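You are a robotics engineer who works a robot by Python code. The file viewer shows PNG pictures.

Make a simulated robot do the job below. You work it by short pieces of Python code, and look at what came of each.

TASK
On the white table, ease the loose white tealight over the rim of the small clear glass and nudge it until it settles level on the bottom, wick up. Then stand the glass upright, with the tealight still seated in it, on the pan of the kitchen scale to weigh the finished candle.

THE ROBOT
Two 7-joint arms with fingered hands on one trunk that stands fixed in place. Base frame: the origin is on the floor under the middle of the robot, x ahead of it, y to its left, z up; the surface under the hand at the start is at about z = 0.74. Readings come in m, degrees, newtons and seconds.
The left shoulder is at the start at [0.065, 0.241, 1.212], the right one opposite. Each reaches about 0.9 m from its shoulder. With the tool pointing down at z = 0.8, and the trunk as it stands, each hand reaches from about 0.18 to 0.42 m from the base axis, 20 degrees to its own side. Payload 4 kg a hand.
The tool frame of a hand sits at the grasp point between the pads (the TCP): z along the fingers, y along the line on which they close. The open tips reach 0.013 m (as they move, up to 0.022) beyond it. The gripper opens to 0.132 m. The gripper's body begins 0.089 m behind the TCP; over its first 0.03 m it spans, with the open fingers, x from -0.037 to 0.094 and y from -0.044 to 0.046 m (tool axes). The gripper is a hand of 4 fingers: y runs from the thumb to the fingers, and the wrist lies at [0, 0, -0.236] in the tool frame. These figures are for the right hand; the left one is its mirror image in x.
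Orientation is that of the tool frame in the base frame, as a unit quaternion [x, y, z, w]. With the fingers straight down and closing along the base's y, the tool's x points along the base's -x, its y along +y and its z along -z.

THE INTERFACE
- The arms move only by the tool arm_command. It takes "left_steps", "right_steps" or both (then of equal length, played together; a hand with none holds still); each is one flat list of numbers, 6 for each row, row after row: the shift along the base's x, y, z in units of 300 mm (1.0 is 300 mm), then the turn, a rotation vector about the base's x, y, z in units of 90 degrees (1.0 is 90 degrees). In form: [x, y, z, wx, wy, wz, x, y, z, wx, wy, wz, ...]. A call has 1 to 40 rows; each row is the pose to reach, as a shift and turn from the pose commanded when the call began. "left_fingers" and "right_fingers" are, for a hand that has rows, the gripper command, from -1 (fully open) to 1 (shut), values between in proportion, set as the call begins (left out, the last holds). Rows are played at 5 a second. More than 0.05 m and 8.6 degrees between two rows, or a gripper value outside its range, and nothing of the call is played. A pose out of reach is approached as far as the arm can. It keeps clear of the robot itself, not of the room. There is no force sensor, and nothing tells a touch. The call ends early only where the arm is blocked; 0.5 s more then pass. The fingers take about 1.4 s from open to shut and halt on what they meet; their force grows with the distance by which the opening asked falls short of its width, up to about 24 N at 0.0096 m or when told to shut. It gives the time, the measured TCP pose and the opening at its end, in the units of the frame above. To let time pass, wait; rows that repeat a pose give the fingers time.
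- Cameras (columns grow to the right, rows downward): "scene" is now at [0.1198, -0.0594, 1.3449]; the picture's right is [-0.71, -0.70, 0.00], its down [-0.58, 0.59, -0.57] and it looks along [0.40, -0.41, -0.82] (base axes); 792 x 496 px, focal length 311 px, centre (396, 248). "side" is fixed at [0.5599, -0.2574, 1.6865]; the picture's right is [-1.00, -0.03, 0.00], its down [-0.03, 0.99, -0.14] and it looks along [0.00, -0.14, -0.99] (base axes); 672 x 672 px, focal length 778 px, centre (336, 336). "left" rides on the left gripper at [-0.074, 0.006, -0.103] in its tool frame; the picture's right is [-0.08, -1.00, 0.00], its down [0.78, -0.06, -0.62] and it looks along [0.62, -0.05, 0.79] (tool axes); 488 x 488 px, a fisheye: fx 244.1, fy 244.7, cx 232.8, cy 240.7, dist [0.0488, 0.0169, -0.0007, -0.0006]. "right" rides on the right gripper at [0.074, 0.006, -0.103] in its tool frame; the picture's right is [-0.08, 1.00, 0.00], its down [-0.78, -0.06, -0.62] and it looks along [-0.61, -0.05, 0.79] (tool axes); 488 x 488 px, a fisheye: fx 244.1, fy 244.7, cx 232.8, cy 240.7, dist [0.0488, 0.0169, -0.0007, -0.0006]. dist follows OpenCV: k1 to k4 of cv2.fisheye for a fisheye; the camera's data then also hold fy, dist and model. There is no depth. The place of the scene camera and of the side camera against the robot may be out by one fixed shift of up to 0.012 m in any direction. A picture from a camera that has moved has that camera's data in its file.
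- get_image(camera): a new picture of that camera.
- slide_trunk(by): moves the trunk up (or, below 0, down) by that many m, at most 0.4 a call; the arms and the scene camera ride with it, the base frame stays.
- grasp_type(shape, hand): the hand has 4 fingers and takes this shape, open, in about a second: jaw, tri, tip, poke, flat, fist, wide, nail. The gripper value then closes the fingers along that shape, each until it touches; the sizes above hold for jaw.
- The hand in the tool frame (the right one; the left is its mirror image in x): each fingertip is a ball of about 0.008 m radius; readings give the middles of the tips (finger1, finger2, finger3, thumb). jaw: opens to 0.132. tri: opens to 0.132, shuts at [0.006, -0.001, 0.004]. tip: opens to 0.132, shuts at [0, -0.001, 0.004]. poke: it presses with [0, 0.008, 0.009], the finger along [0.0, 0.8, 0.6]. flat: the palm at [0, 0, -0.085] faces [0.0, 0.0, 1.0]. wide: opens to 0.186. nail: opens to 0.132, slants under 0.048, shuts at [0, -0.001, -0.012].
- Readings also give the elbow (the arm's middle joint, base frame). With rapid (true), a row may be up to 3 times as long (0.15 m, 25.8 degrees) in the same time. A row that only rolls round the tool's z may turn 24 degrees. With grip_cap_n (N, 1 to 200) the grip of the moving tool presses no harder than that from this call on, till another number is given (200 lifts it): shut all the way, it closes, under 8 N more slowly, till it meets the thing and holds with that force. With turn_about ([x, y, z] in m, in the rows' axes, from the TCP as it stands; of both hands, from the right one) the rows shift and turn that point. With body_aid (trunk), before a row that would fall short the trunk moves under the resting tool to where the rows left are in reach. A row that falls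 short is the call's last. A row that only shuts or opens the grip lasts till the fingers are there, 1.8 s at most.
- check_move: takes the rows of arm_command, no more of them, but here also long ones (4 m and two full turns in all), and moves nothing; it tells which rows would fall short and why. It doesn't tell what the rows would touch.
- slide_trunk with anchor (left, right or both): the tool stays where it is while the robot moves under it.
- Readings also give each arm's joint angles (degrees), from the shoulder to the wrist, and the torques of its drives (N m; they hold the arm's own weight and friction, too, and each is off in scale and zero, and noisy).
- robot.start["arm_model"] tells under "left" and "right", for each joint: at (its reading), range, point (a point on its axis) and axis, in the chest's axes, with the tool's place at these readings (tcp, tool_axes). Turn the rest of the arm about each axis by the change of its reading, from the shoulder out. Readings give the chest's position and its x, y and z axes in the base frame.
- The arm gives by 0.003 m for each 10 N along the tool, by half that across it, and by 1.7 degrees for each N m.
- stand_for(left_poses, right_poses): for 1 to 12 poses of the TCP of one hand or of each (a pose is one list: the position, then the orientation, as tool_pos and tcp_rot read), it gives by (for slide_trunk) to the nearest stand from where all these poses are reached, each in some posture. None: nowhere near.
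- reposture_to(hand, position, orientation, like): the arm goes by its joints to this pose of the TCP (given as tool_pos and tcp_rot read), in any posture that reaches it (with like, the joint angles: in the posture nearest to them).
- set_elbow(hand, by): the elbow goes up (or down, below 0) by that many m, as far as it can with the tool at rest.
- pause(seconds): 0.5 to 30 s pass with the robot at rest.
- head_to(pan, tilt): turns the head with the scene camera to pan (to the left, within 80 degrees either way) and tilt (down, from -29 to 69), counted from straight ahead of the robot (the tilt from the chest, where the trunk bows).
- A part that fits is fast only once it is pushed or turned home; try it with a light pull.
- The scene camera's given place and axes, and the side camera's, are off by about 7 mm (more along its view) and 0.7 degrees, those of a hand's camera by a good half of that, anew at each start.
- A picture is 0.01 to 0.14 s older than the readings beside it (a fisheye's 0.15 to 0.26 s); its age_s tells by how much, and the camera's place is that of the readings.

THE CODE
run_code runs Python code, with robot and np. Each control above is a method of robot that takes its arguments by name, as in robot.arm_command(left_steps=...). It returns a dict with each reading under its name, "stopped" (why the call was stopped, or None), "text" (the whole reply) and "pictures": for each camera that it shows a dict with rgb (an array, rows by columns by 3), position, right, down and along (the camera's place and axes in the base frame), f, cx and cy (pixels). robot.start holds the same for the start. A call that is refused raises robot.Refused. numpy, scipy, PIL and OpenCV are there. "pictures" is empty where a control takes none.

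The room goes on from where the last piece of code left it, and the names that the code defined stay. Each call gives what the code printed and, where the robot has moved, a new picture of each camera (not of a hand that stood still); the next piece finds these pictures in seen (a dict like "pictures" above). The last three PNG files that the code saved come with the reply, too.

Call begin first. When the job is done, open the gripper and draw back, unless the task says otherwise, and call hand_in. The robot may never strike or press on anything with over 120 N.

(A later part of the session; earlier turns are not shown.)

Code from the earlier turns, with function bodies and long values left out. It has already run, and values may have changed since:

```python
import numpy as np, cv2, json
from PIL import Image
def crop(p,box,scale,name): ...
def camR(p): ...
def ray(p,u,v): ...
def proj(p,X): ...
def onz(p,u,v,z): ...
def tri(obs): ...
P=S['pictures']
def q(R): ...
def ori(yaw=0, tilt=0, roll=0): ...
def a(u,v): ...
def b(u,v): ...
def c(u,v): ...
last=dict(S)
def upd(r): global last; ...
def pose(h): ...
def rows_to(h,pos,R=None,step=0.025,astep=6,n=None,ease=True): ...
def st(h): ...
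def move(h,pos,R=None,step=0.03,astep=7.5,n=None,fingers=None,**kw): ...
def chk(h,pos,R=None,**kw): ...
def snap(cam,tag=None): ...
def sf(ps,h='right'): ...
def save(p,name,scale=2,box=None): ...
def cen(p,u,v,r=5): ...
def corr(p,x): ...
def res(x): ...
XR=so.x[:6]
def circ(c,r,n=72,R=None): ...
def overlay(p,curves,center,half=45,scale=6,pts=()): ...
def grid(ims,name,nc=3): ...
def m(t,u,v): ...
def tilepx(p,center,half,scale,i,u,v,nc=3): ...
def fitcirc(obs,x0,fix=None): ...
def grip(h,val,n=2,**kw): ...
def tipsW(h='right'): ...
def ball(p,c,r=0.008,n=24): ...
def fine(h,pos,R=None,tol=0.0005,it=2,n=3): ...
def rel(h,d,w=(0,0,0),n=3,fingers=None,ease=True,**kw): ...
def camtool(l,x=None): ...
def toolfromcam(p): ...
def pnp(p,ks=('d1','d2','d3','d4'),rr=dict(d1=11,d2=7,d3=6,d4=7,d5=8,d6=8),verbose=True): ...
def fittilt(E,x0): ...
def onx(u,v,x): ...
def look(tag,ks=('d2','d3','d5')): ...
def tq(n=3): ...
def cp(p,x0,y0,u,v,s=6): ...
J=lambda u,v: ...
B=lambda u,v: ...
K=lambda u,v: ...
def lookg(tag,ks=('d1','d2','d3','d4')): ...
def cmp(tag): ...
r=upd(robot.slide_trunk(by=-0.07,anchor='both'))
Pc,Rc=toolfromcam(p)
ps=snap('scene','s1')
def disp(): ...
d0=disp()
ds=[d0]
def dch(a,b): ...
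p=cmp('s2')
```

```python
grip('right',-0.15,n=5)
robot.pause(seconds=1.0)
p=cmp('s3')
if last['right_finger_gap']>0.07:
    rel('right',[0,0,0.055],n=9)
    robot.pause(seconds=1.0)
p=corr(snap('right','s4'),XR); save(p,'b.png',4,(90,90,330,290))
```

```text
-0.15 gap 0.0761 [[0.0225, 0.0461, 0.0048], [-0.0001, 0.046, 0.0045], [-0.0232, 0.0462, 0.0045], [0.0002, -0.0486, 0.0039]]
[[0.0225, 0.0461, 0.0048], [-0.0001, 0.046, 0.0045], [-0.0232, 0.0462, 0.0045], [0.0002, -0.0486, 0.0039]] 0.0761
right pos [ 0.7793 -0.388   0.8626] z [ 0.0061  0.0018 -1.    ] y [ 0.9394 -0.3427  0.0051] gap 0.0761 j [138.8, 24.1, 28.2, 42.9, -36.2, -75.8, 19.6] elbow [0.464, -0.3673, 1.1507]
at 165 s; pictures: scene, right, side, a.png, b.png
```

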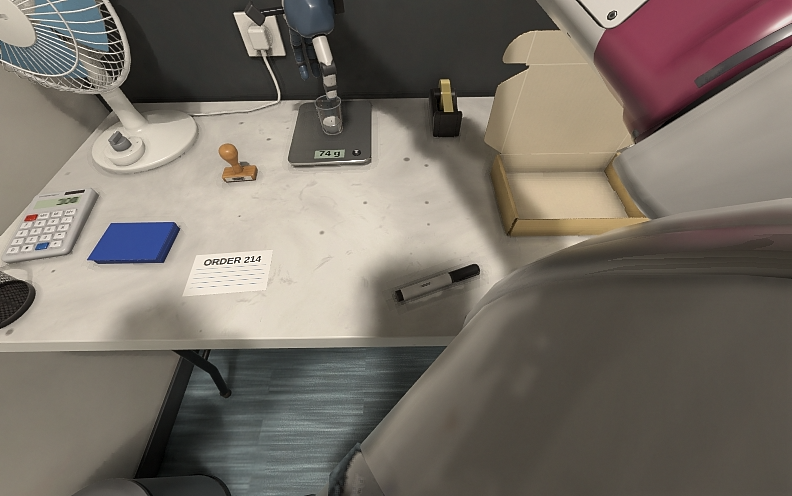

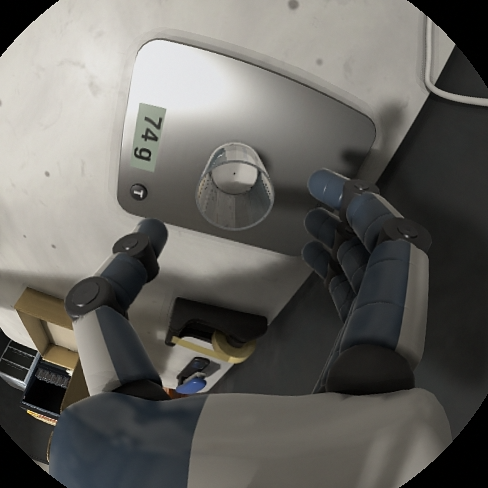

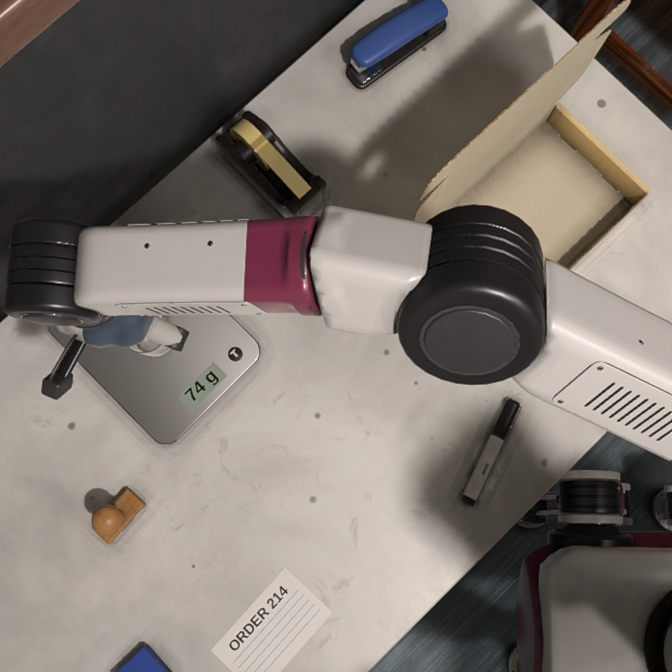

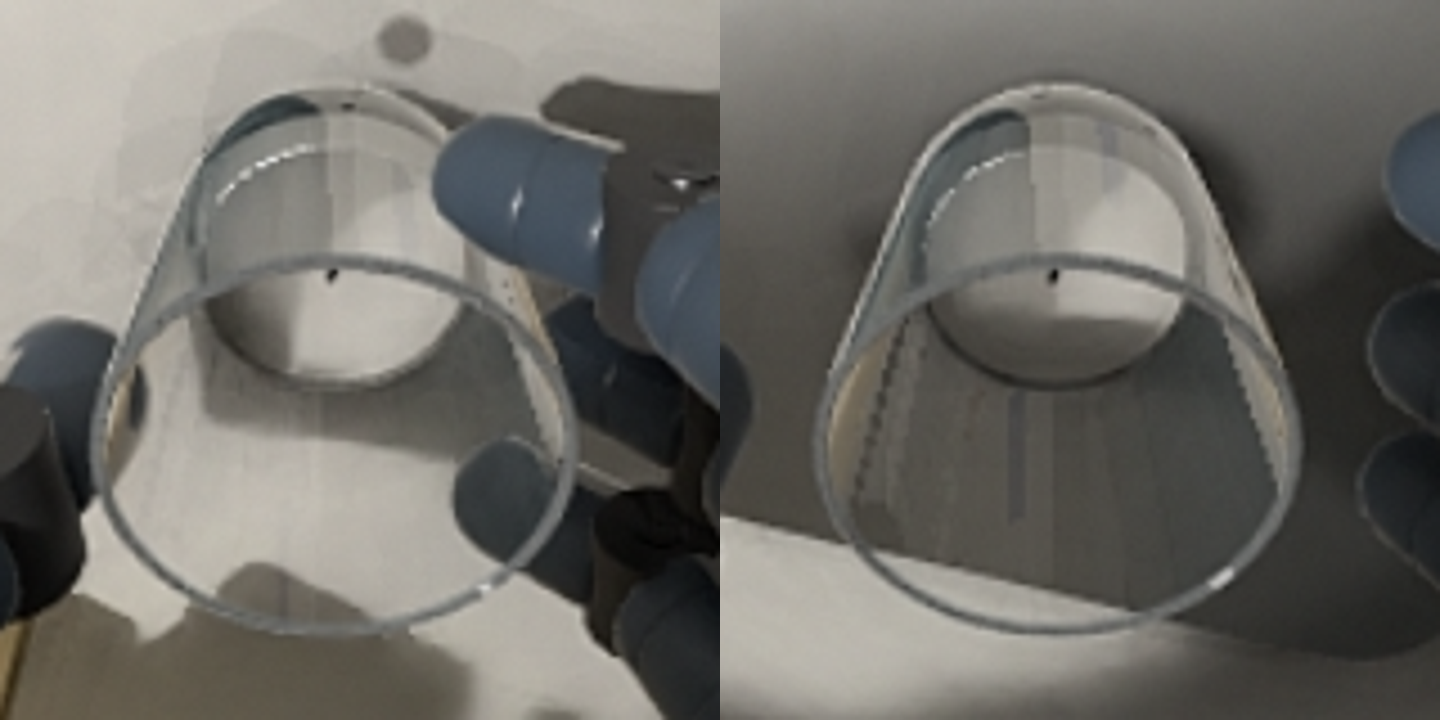

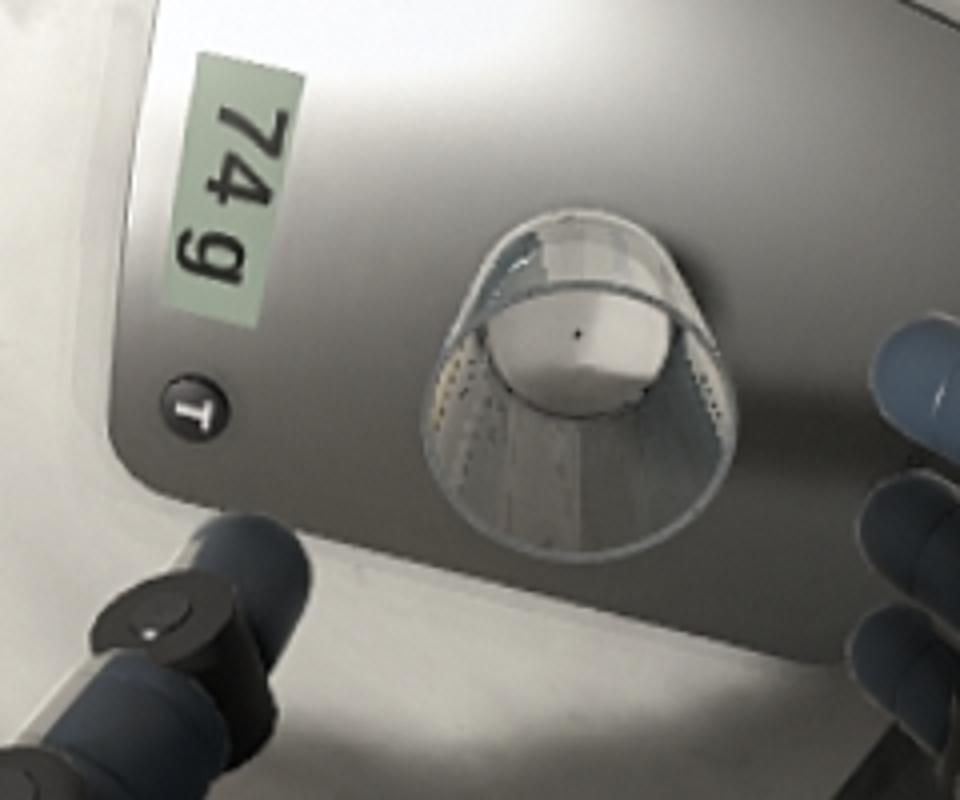

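```python
chk('right',[0.68,-0.35,0.885],None)
move('right',[0.68,-0.35,0.885],None,step=0.02)
chk('right',[0.67,-0.33,0.85],ori(-30,35))
move('right',[0.67,-0.33,0.85],ori(-30,35),fingers=-1.0)
robot.pause(seconds=1.0)
p=corr(snap('right','f1'),XR)
Image.fromarray(overlay(p,[],[0.780,-0.387,0.785],55,9)).save('a.png')
```

```text
every row is in reach
right fingertips at the last pose, as now bent (base frame): [[0.732, -0.343, 0.881], [0.724, -0.365, 0.881], [0.716, -0.387, 0.881], [0.636, -0.333, 0.882]]
right pos [ 0.681  -0.3505  0.8866] z [ 0.0093  0.0041 -0.9999] y [ 0.9394 -0.3428  0.0074] gap 0.0761 j [160.4, 32.7, 23.2, 83.2, -44.2, -64.0, 37.1] elbow [0.388, -0.4164, 1.2373]
every row is in reach
right fingertips at the last pose, as now bent (base frame): [[0.679, -0.281, 0.832], [0.696, -0.291, 0.845], [0.712, -0.3, 0.858], [0.648, -0.372, 0.846]]
right pos [ 0.6709 -0.3293  0.849 ] z [ 0.4988 -0.2943 -0.8152] y [ 0.5036  0.8639 -0.0037] gap 0.1319 j [168.4, 22.3, 12.6, 118.2, -107.7, -38.0, 28.0] elbow [0.3786, -0.3646, 1.289]
at 173 s; pictures: scene, right, side, a.png
```

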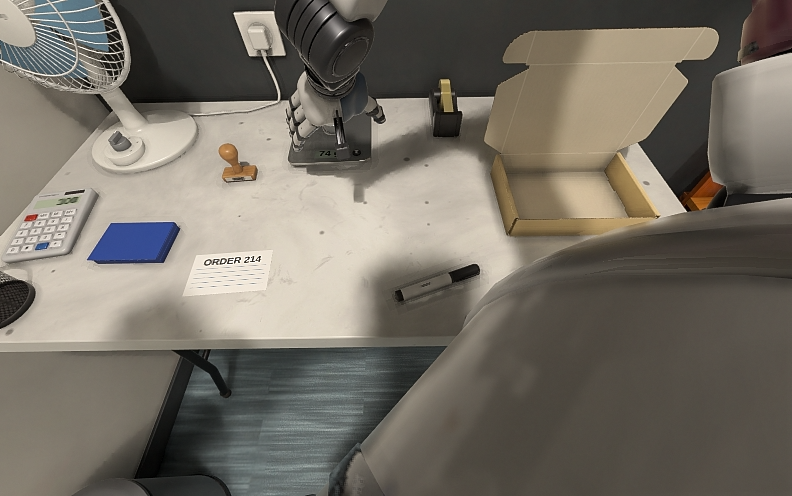

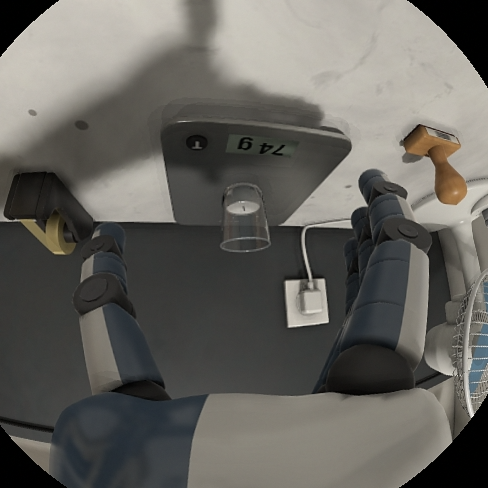

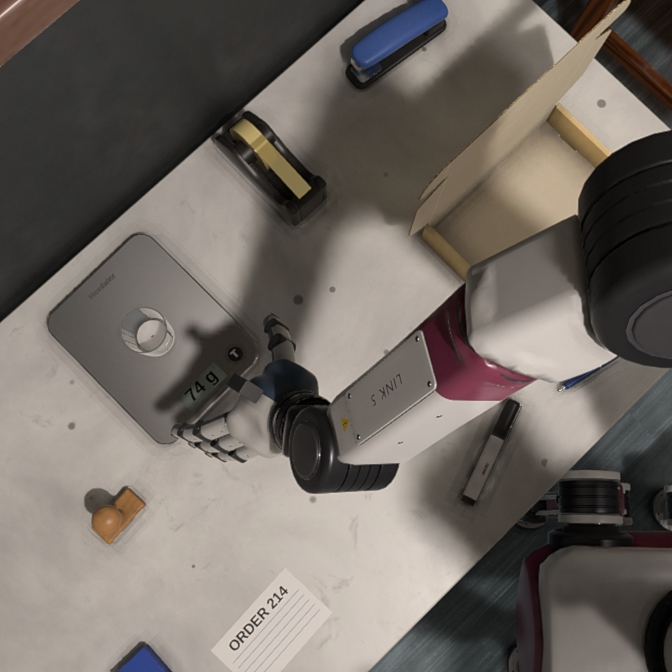

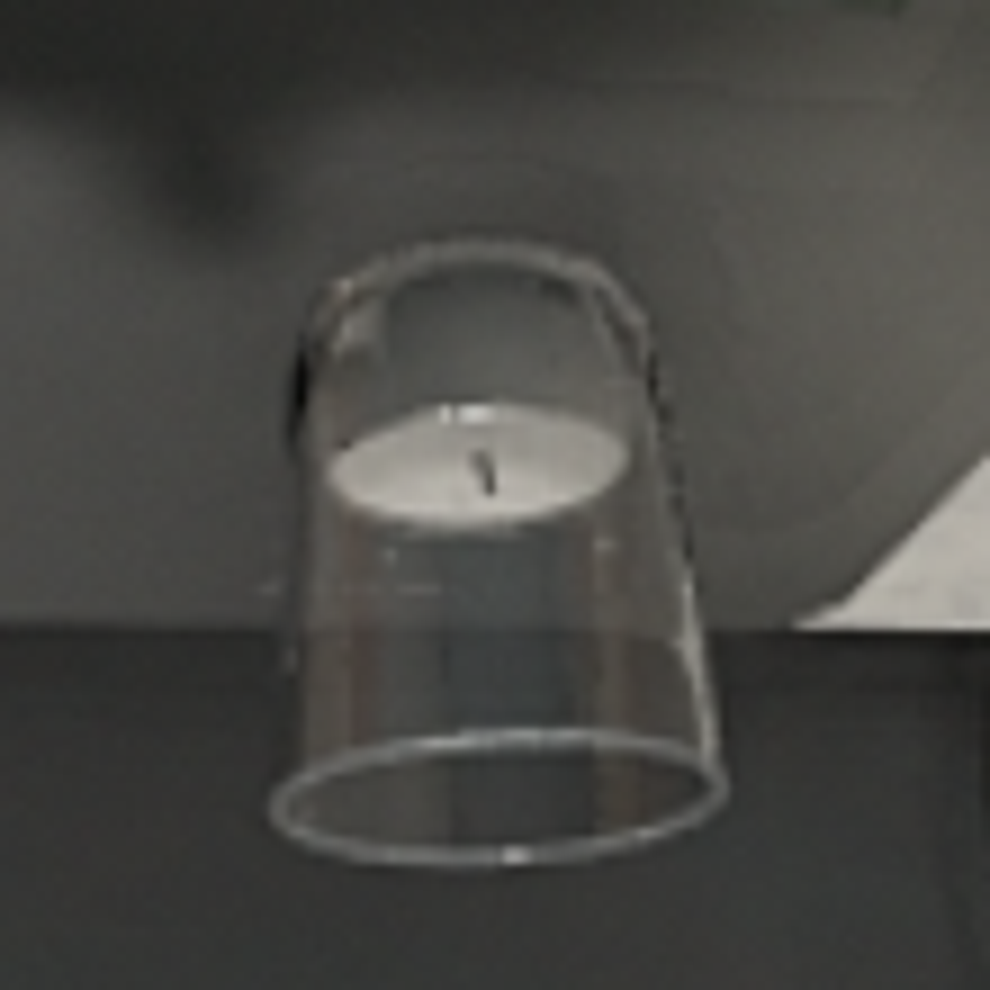

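```python
r=upd(robot.slide_trunk(by=0.14)); st('right'); st('left')
chk('right',[0.52,-0.28,1.0],ori(-30,20))
move('right',[0.52,-0.28,1.0],ori(-30,20))
robot.pause(seconds=2.0)
s=snap('side','final')
Image.fromarray(np.hstack([P['side']['rgb'],s['rgb']]).astype(np.uint8)).save('a.png')
save(s,'b.png',4,(40,225,270,450))
```

```text
right pos [ 0.671  -0.3299  0.9881] z [ 0.4932 -0.2947 -0.8185] y [ 0.5041  0.8636 -0.0072] gap 0.1319 j [138.8, 1.1, -2.0, 97.1, -70.6, -16.5, 3.6] elbow [0.3404, -0.2483, 1.4147]
left pos [0.4207 0.1197 1.2178] z [-0.002  0.002 -1.   ] y [0.    1.    0.002] gap 0.1317 j [144.4, 32.5, 72.9, 105.0, 132.4, 91.7, -23.3] elbow [0.2733, 0.4003, 1.4219]
every row is in reach
right fingertips at the last pose, as now bent (base frame): [[0.539, -0.205, 0.989], [0.557, -0.216, 0.997], [0.576, -0.227, 1.004], [0.482, -0.346, 0.997]]
right pos [ 0.5195 -0.2774  1.0024] z [ 0.3041 -0.1729 -0.9368] y [0.4983 0.867  0.0018] gap 0.1319 j [154.8, 8.3, 6.0, 121.0, -61.8, -22.8, -4.0] elbow [0.2643, -0.2869, 1.481]
at 179 s; pictures: scene, right, left, side, a.png, b.png
```

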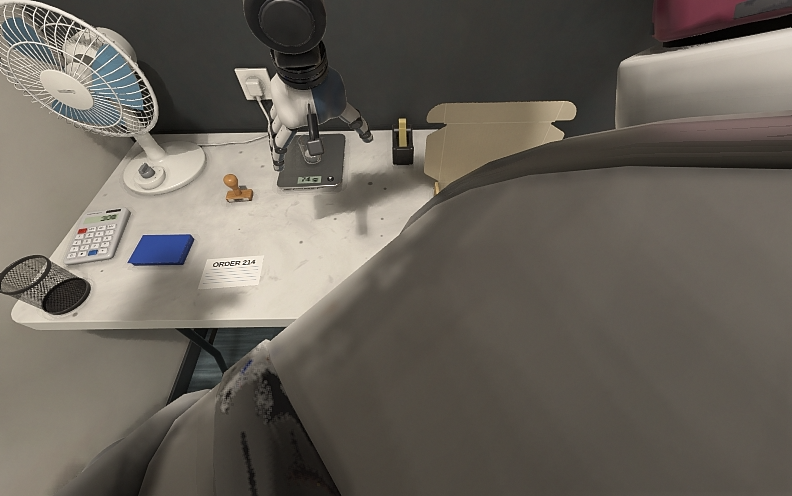

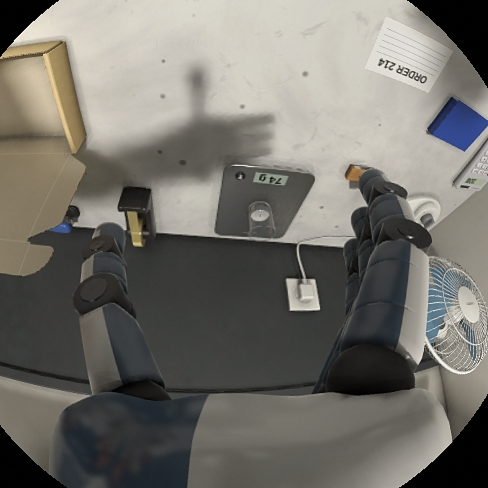

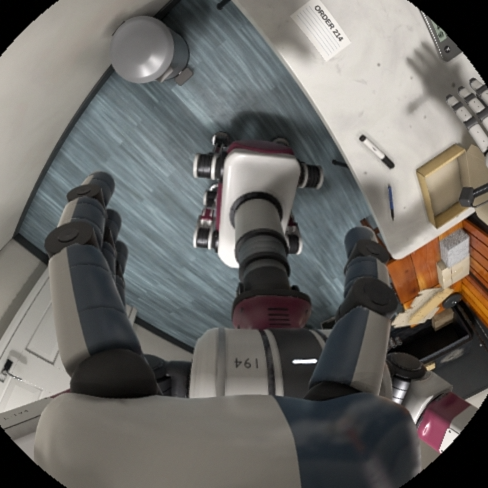

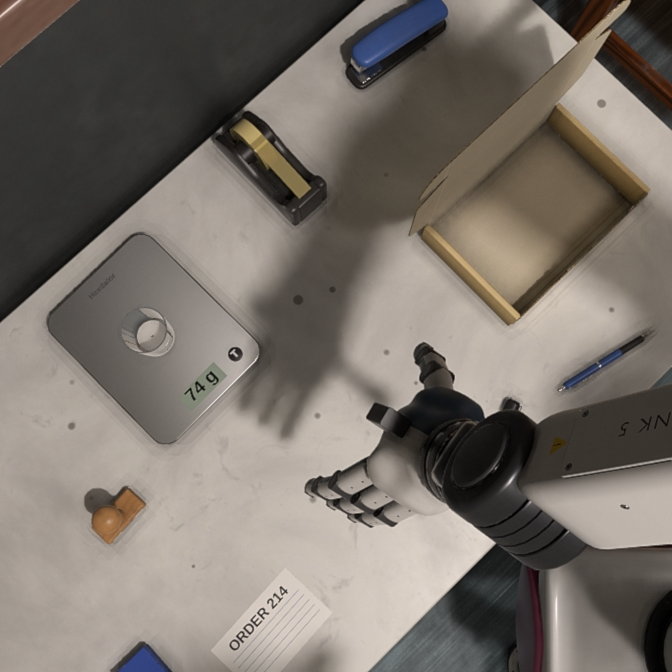

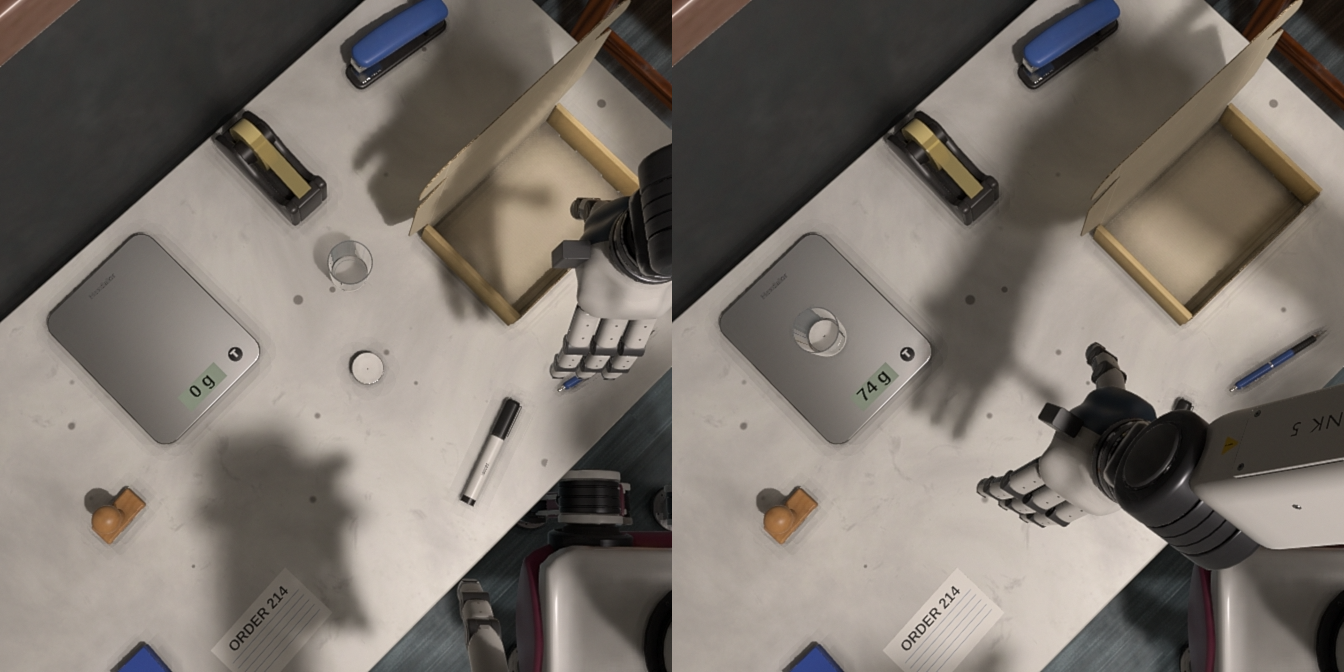

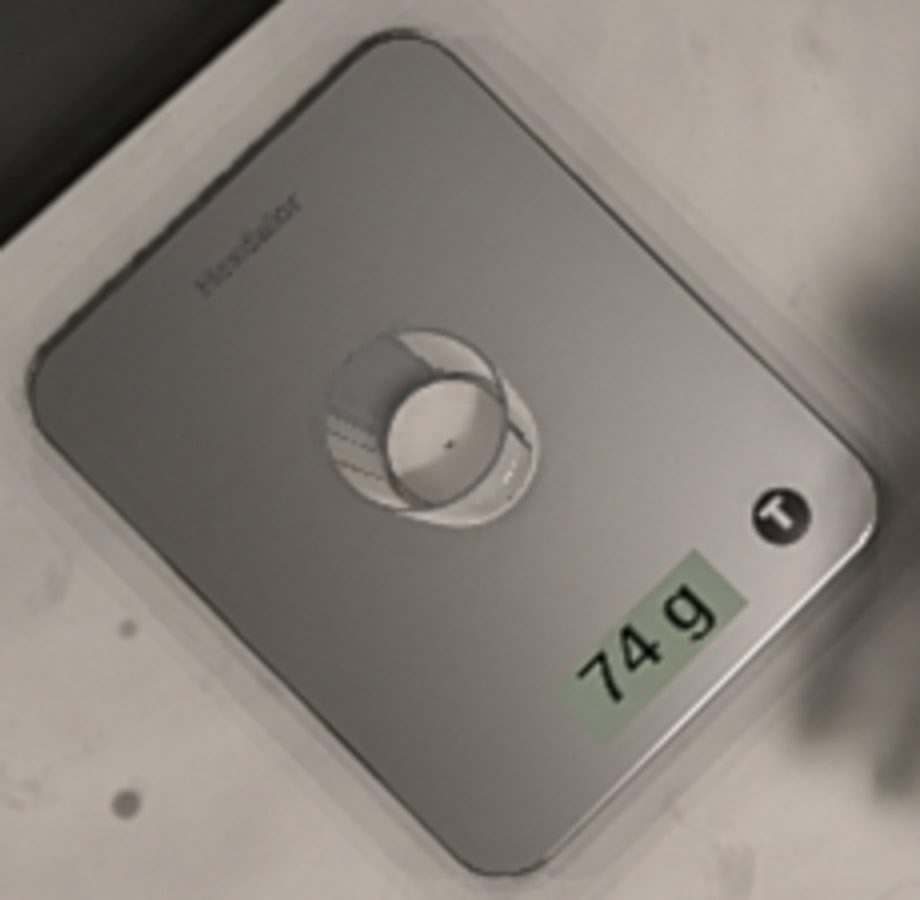

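Request:
hand_in()

```text
Handed in.
```

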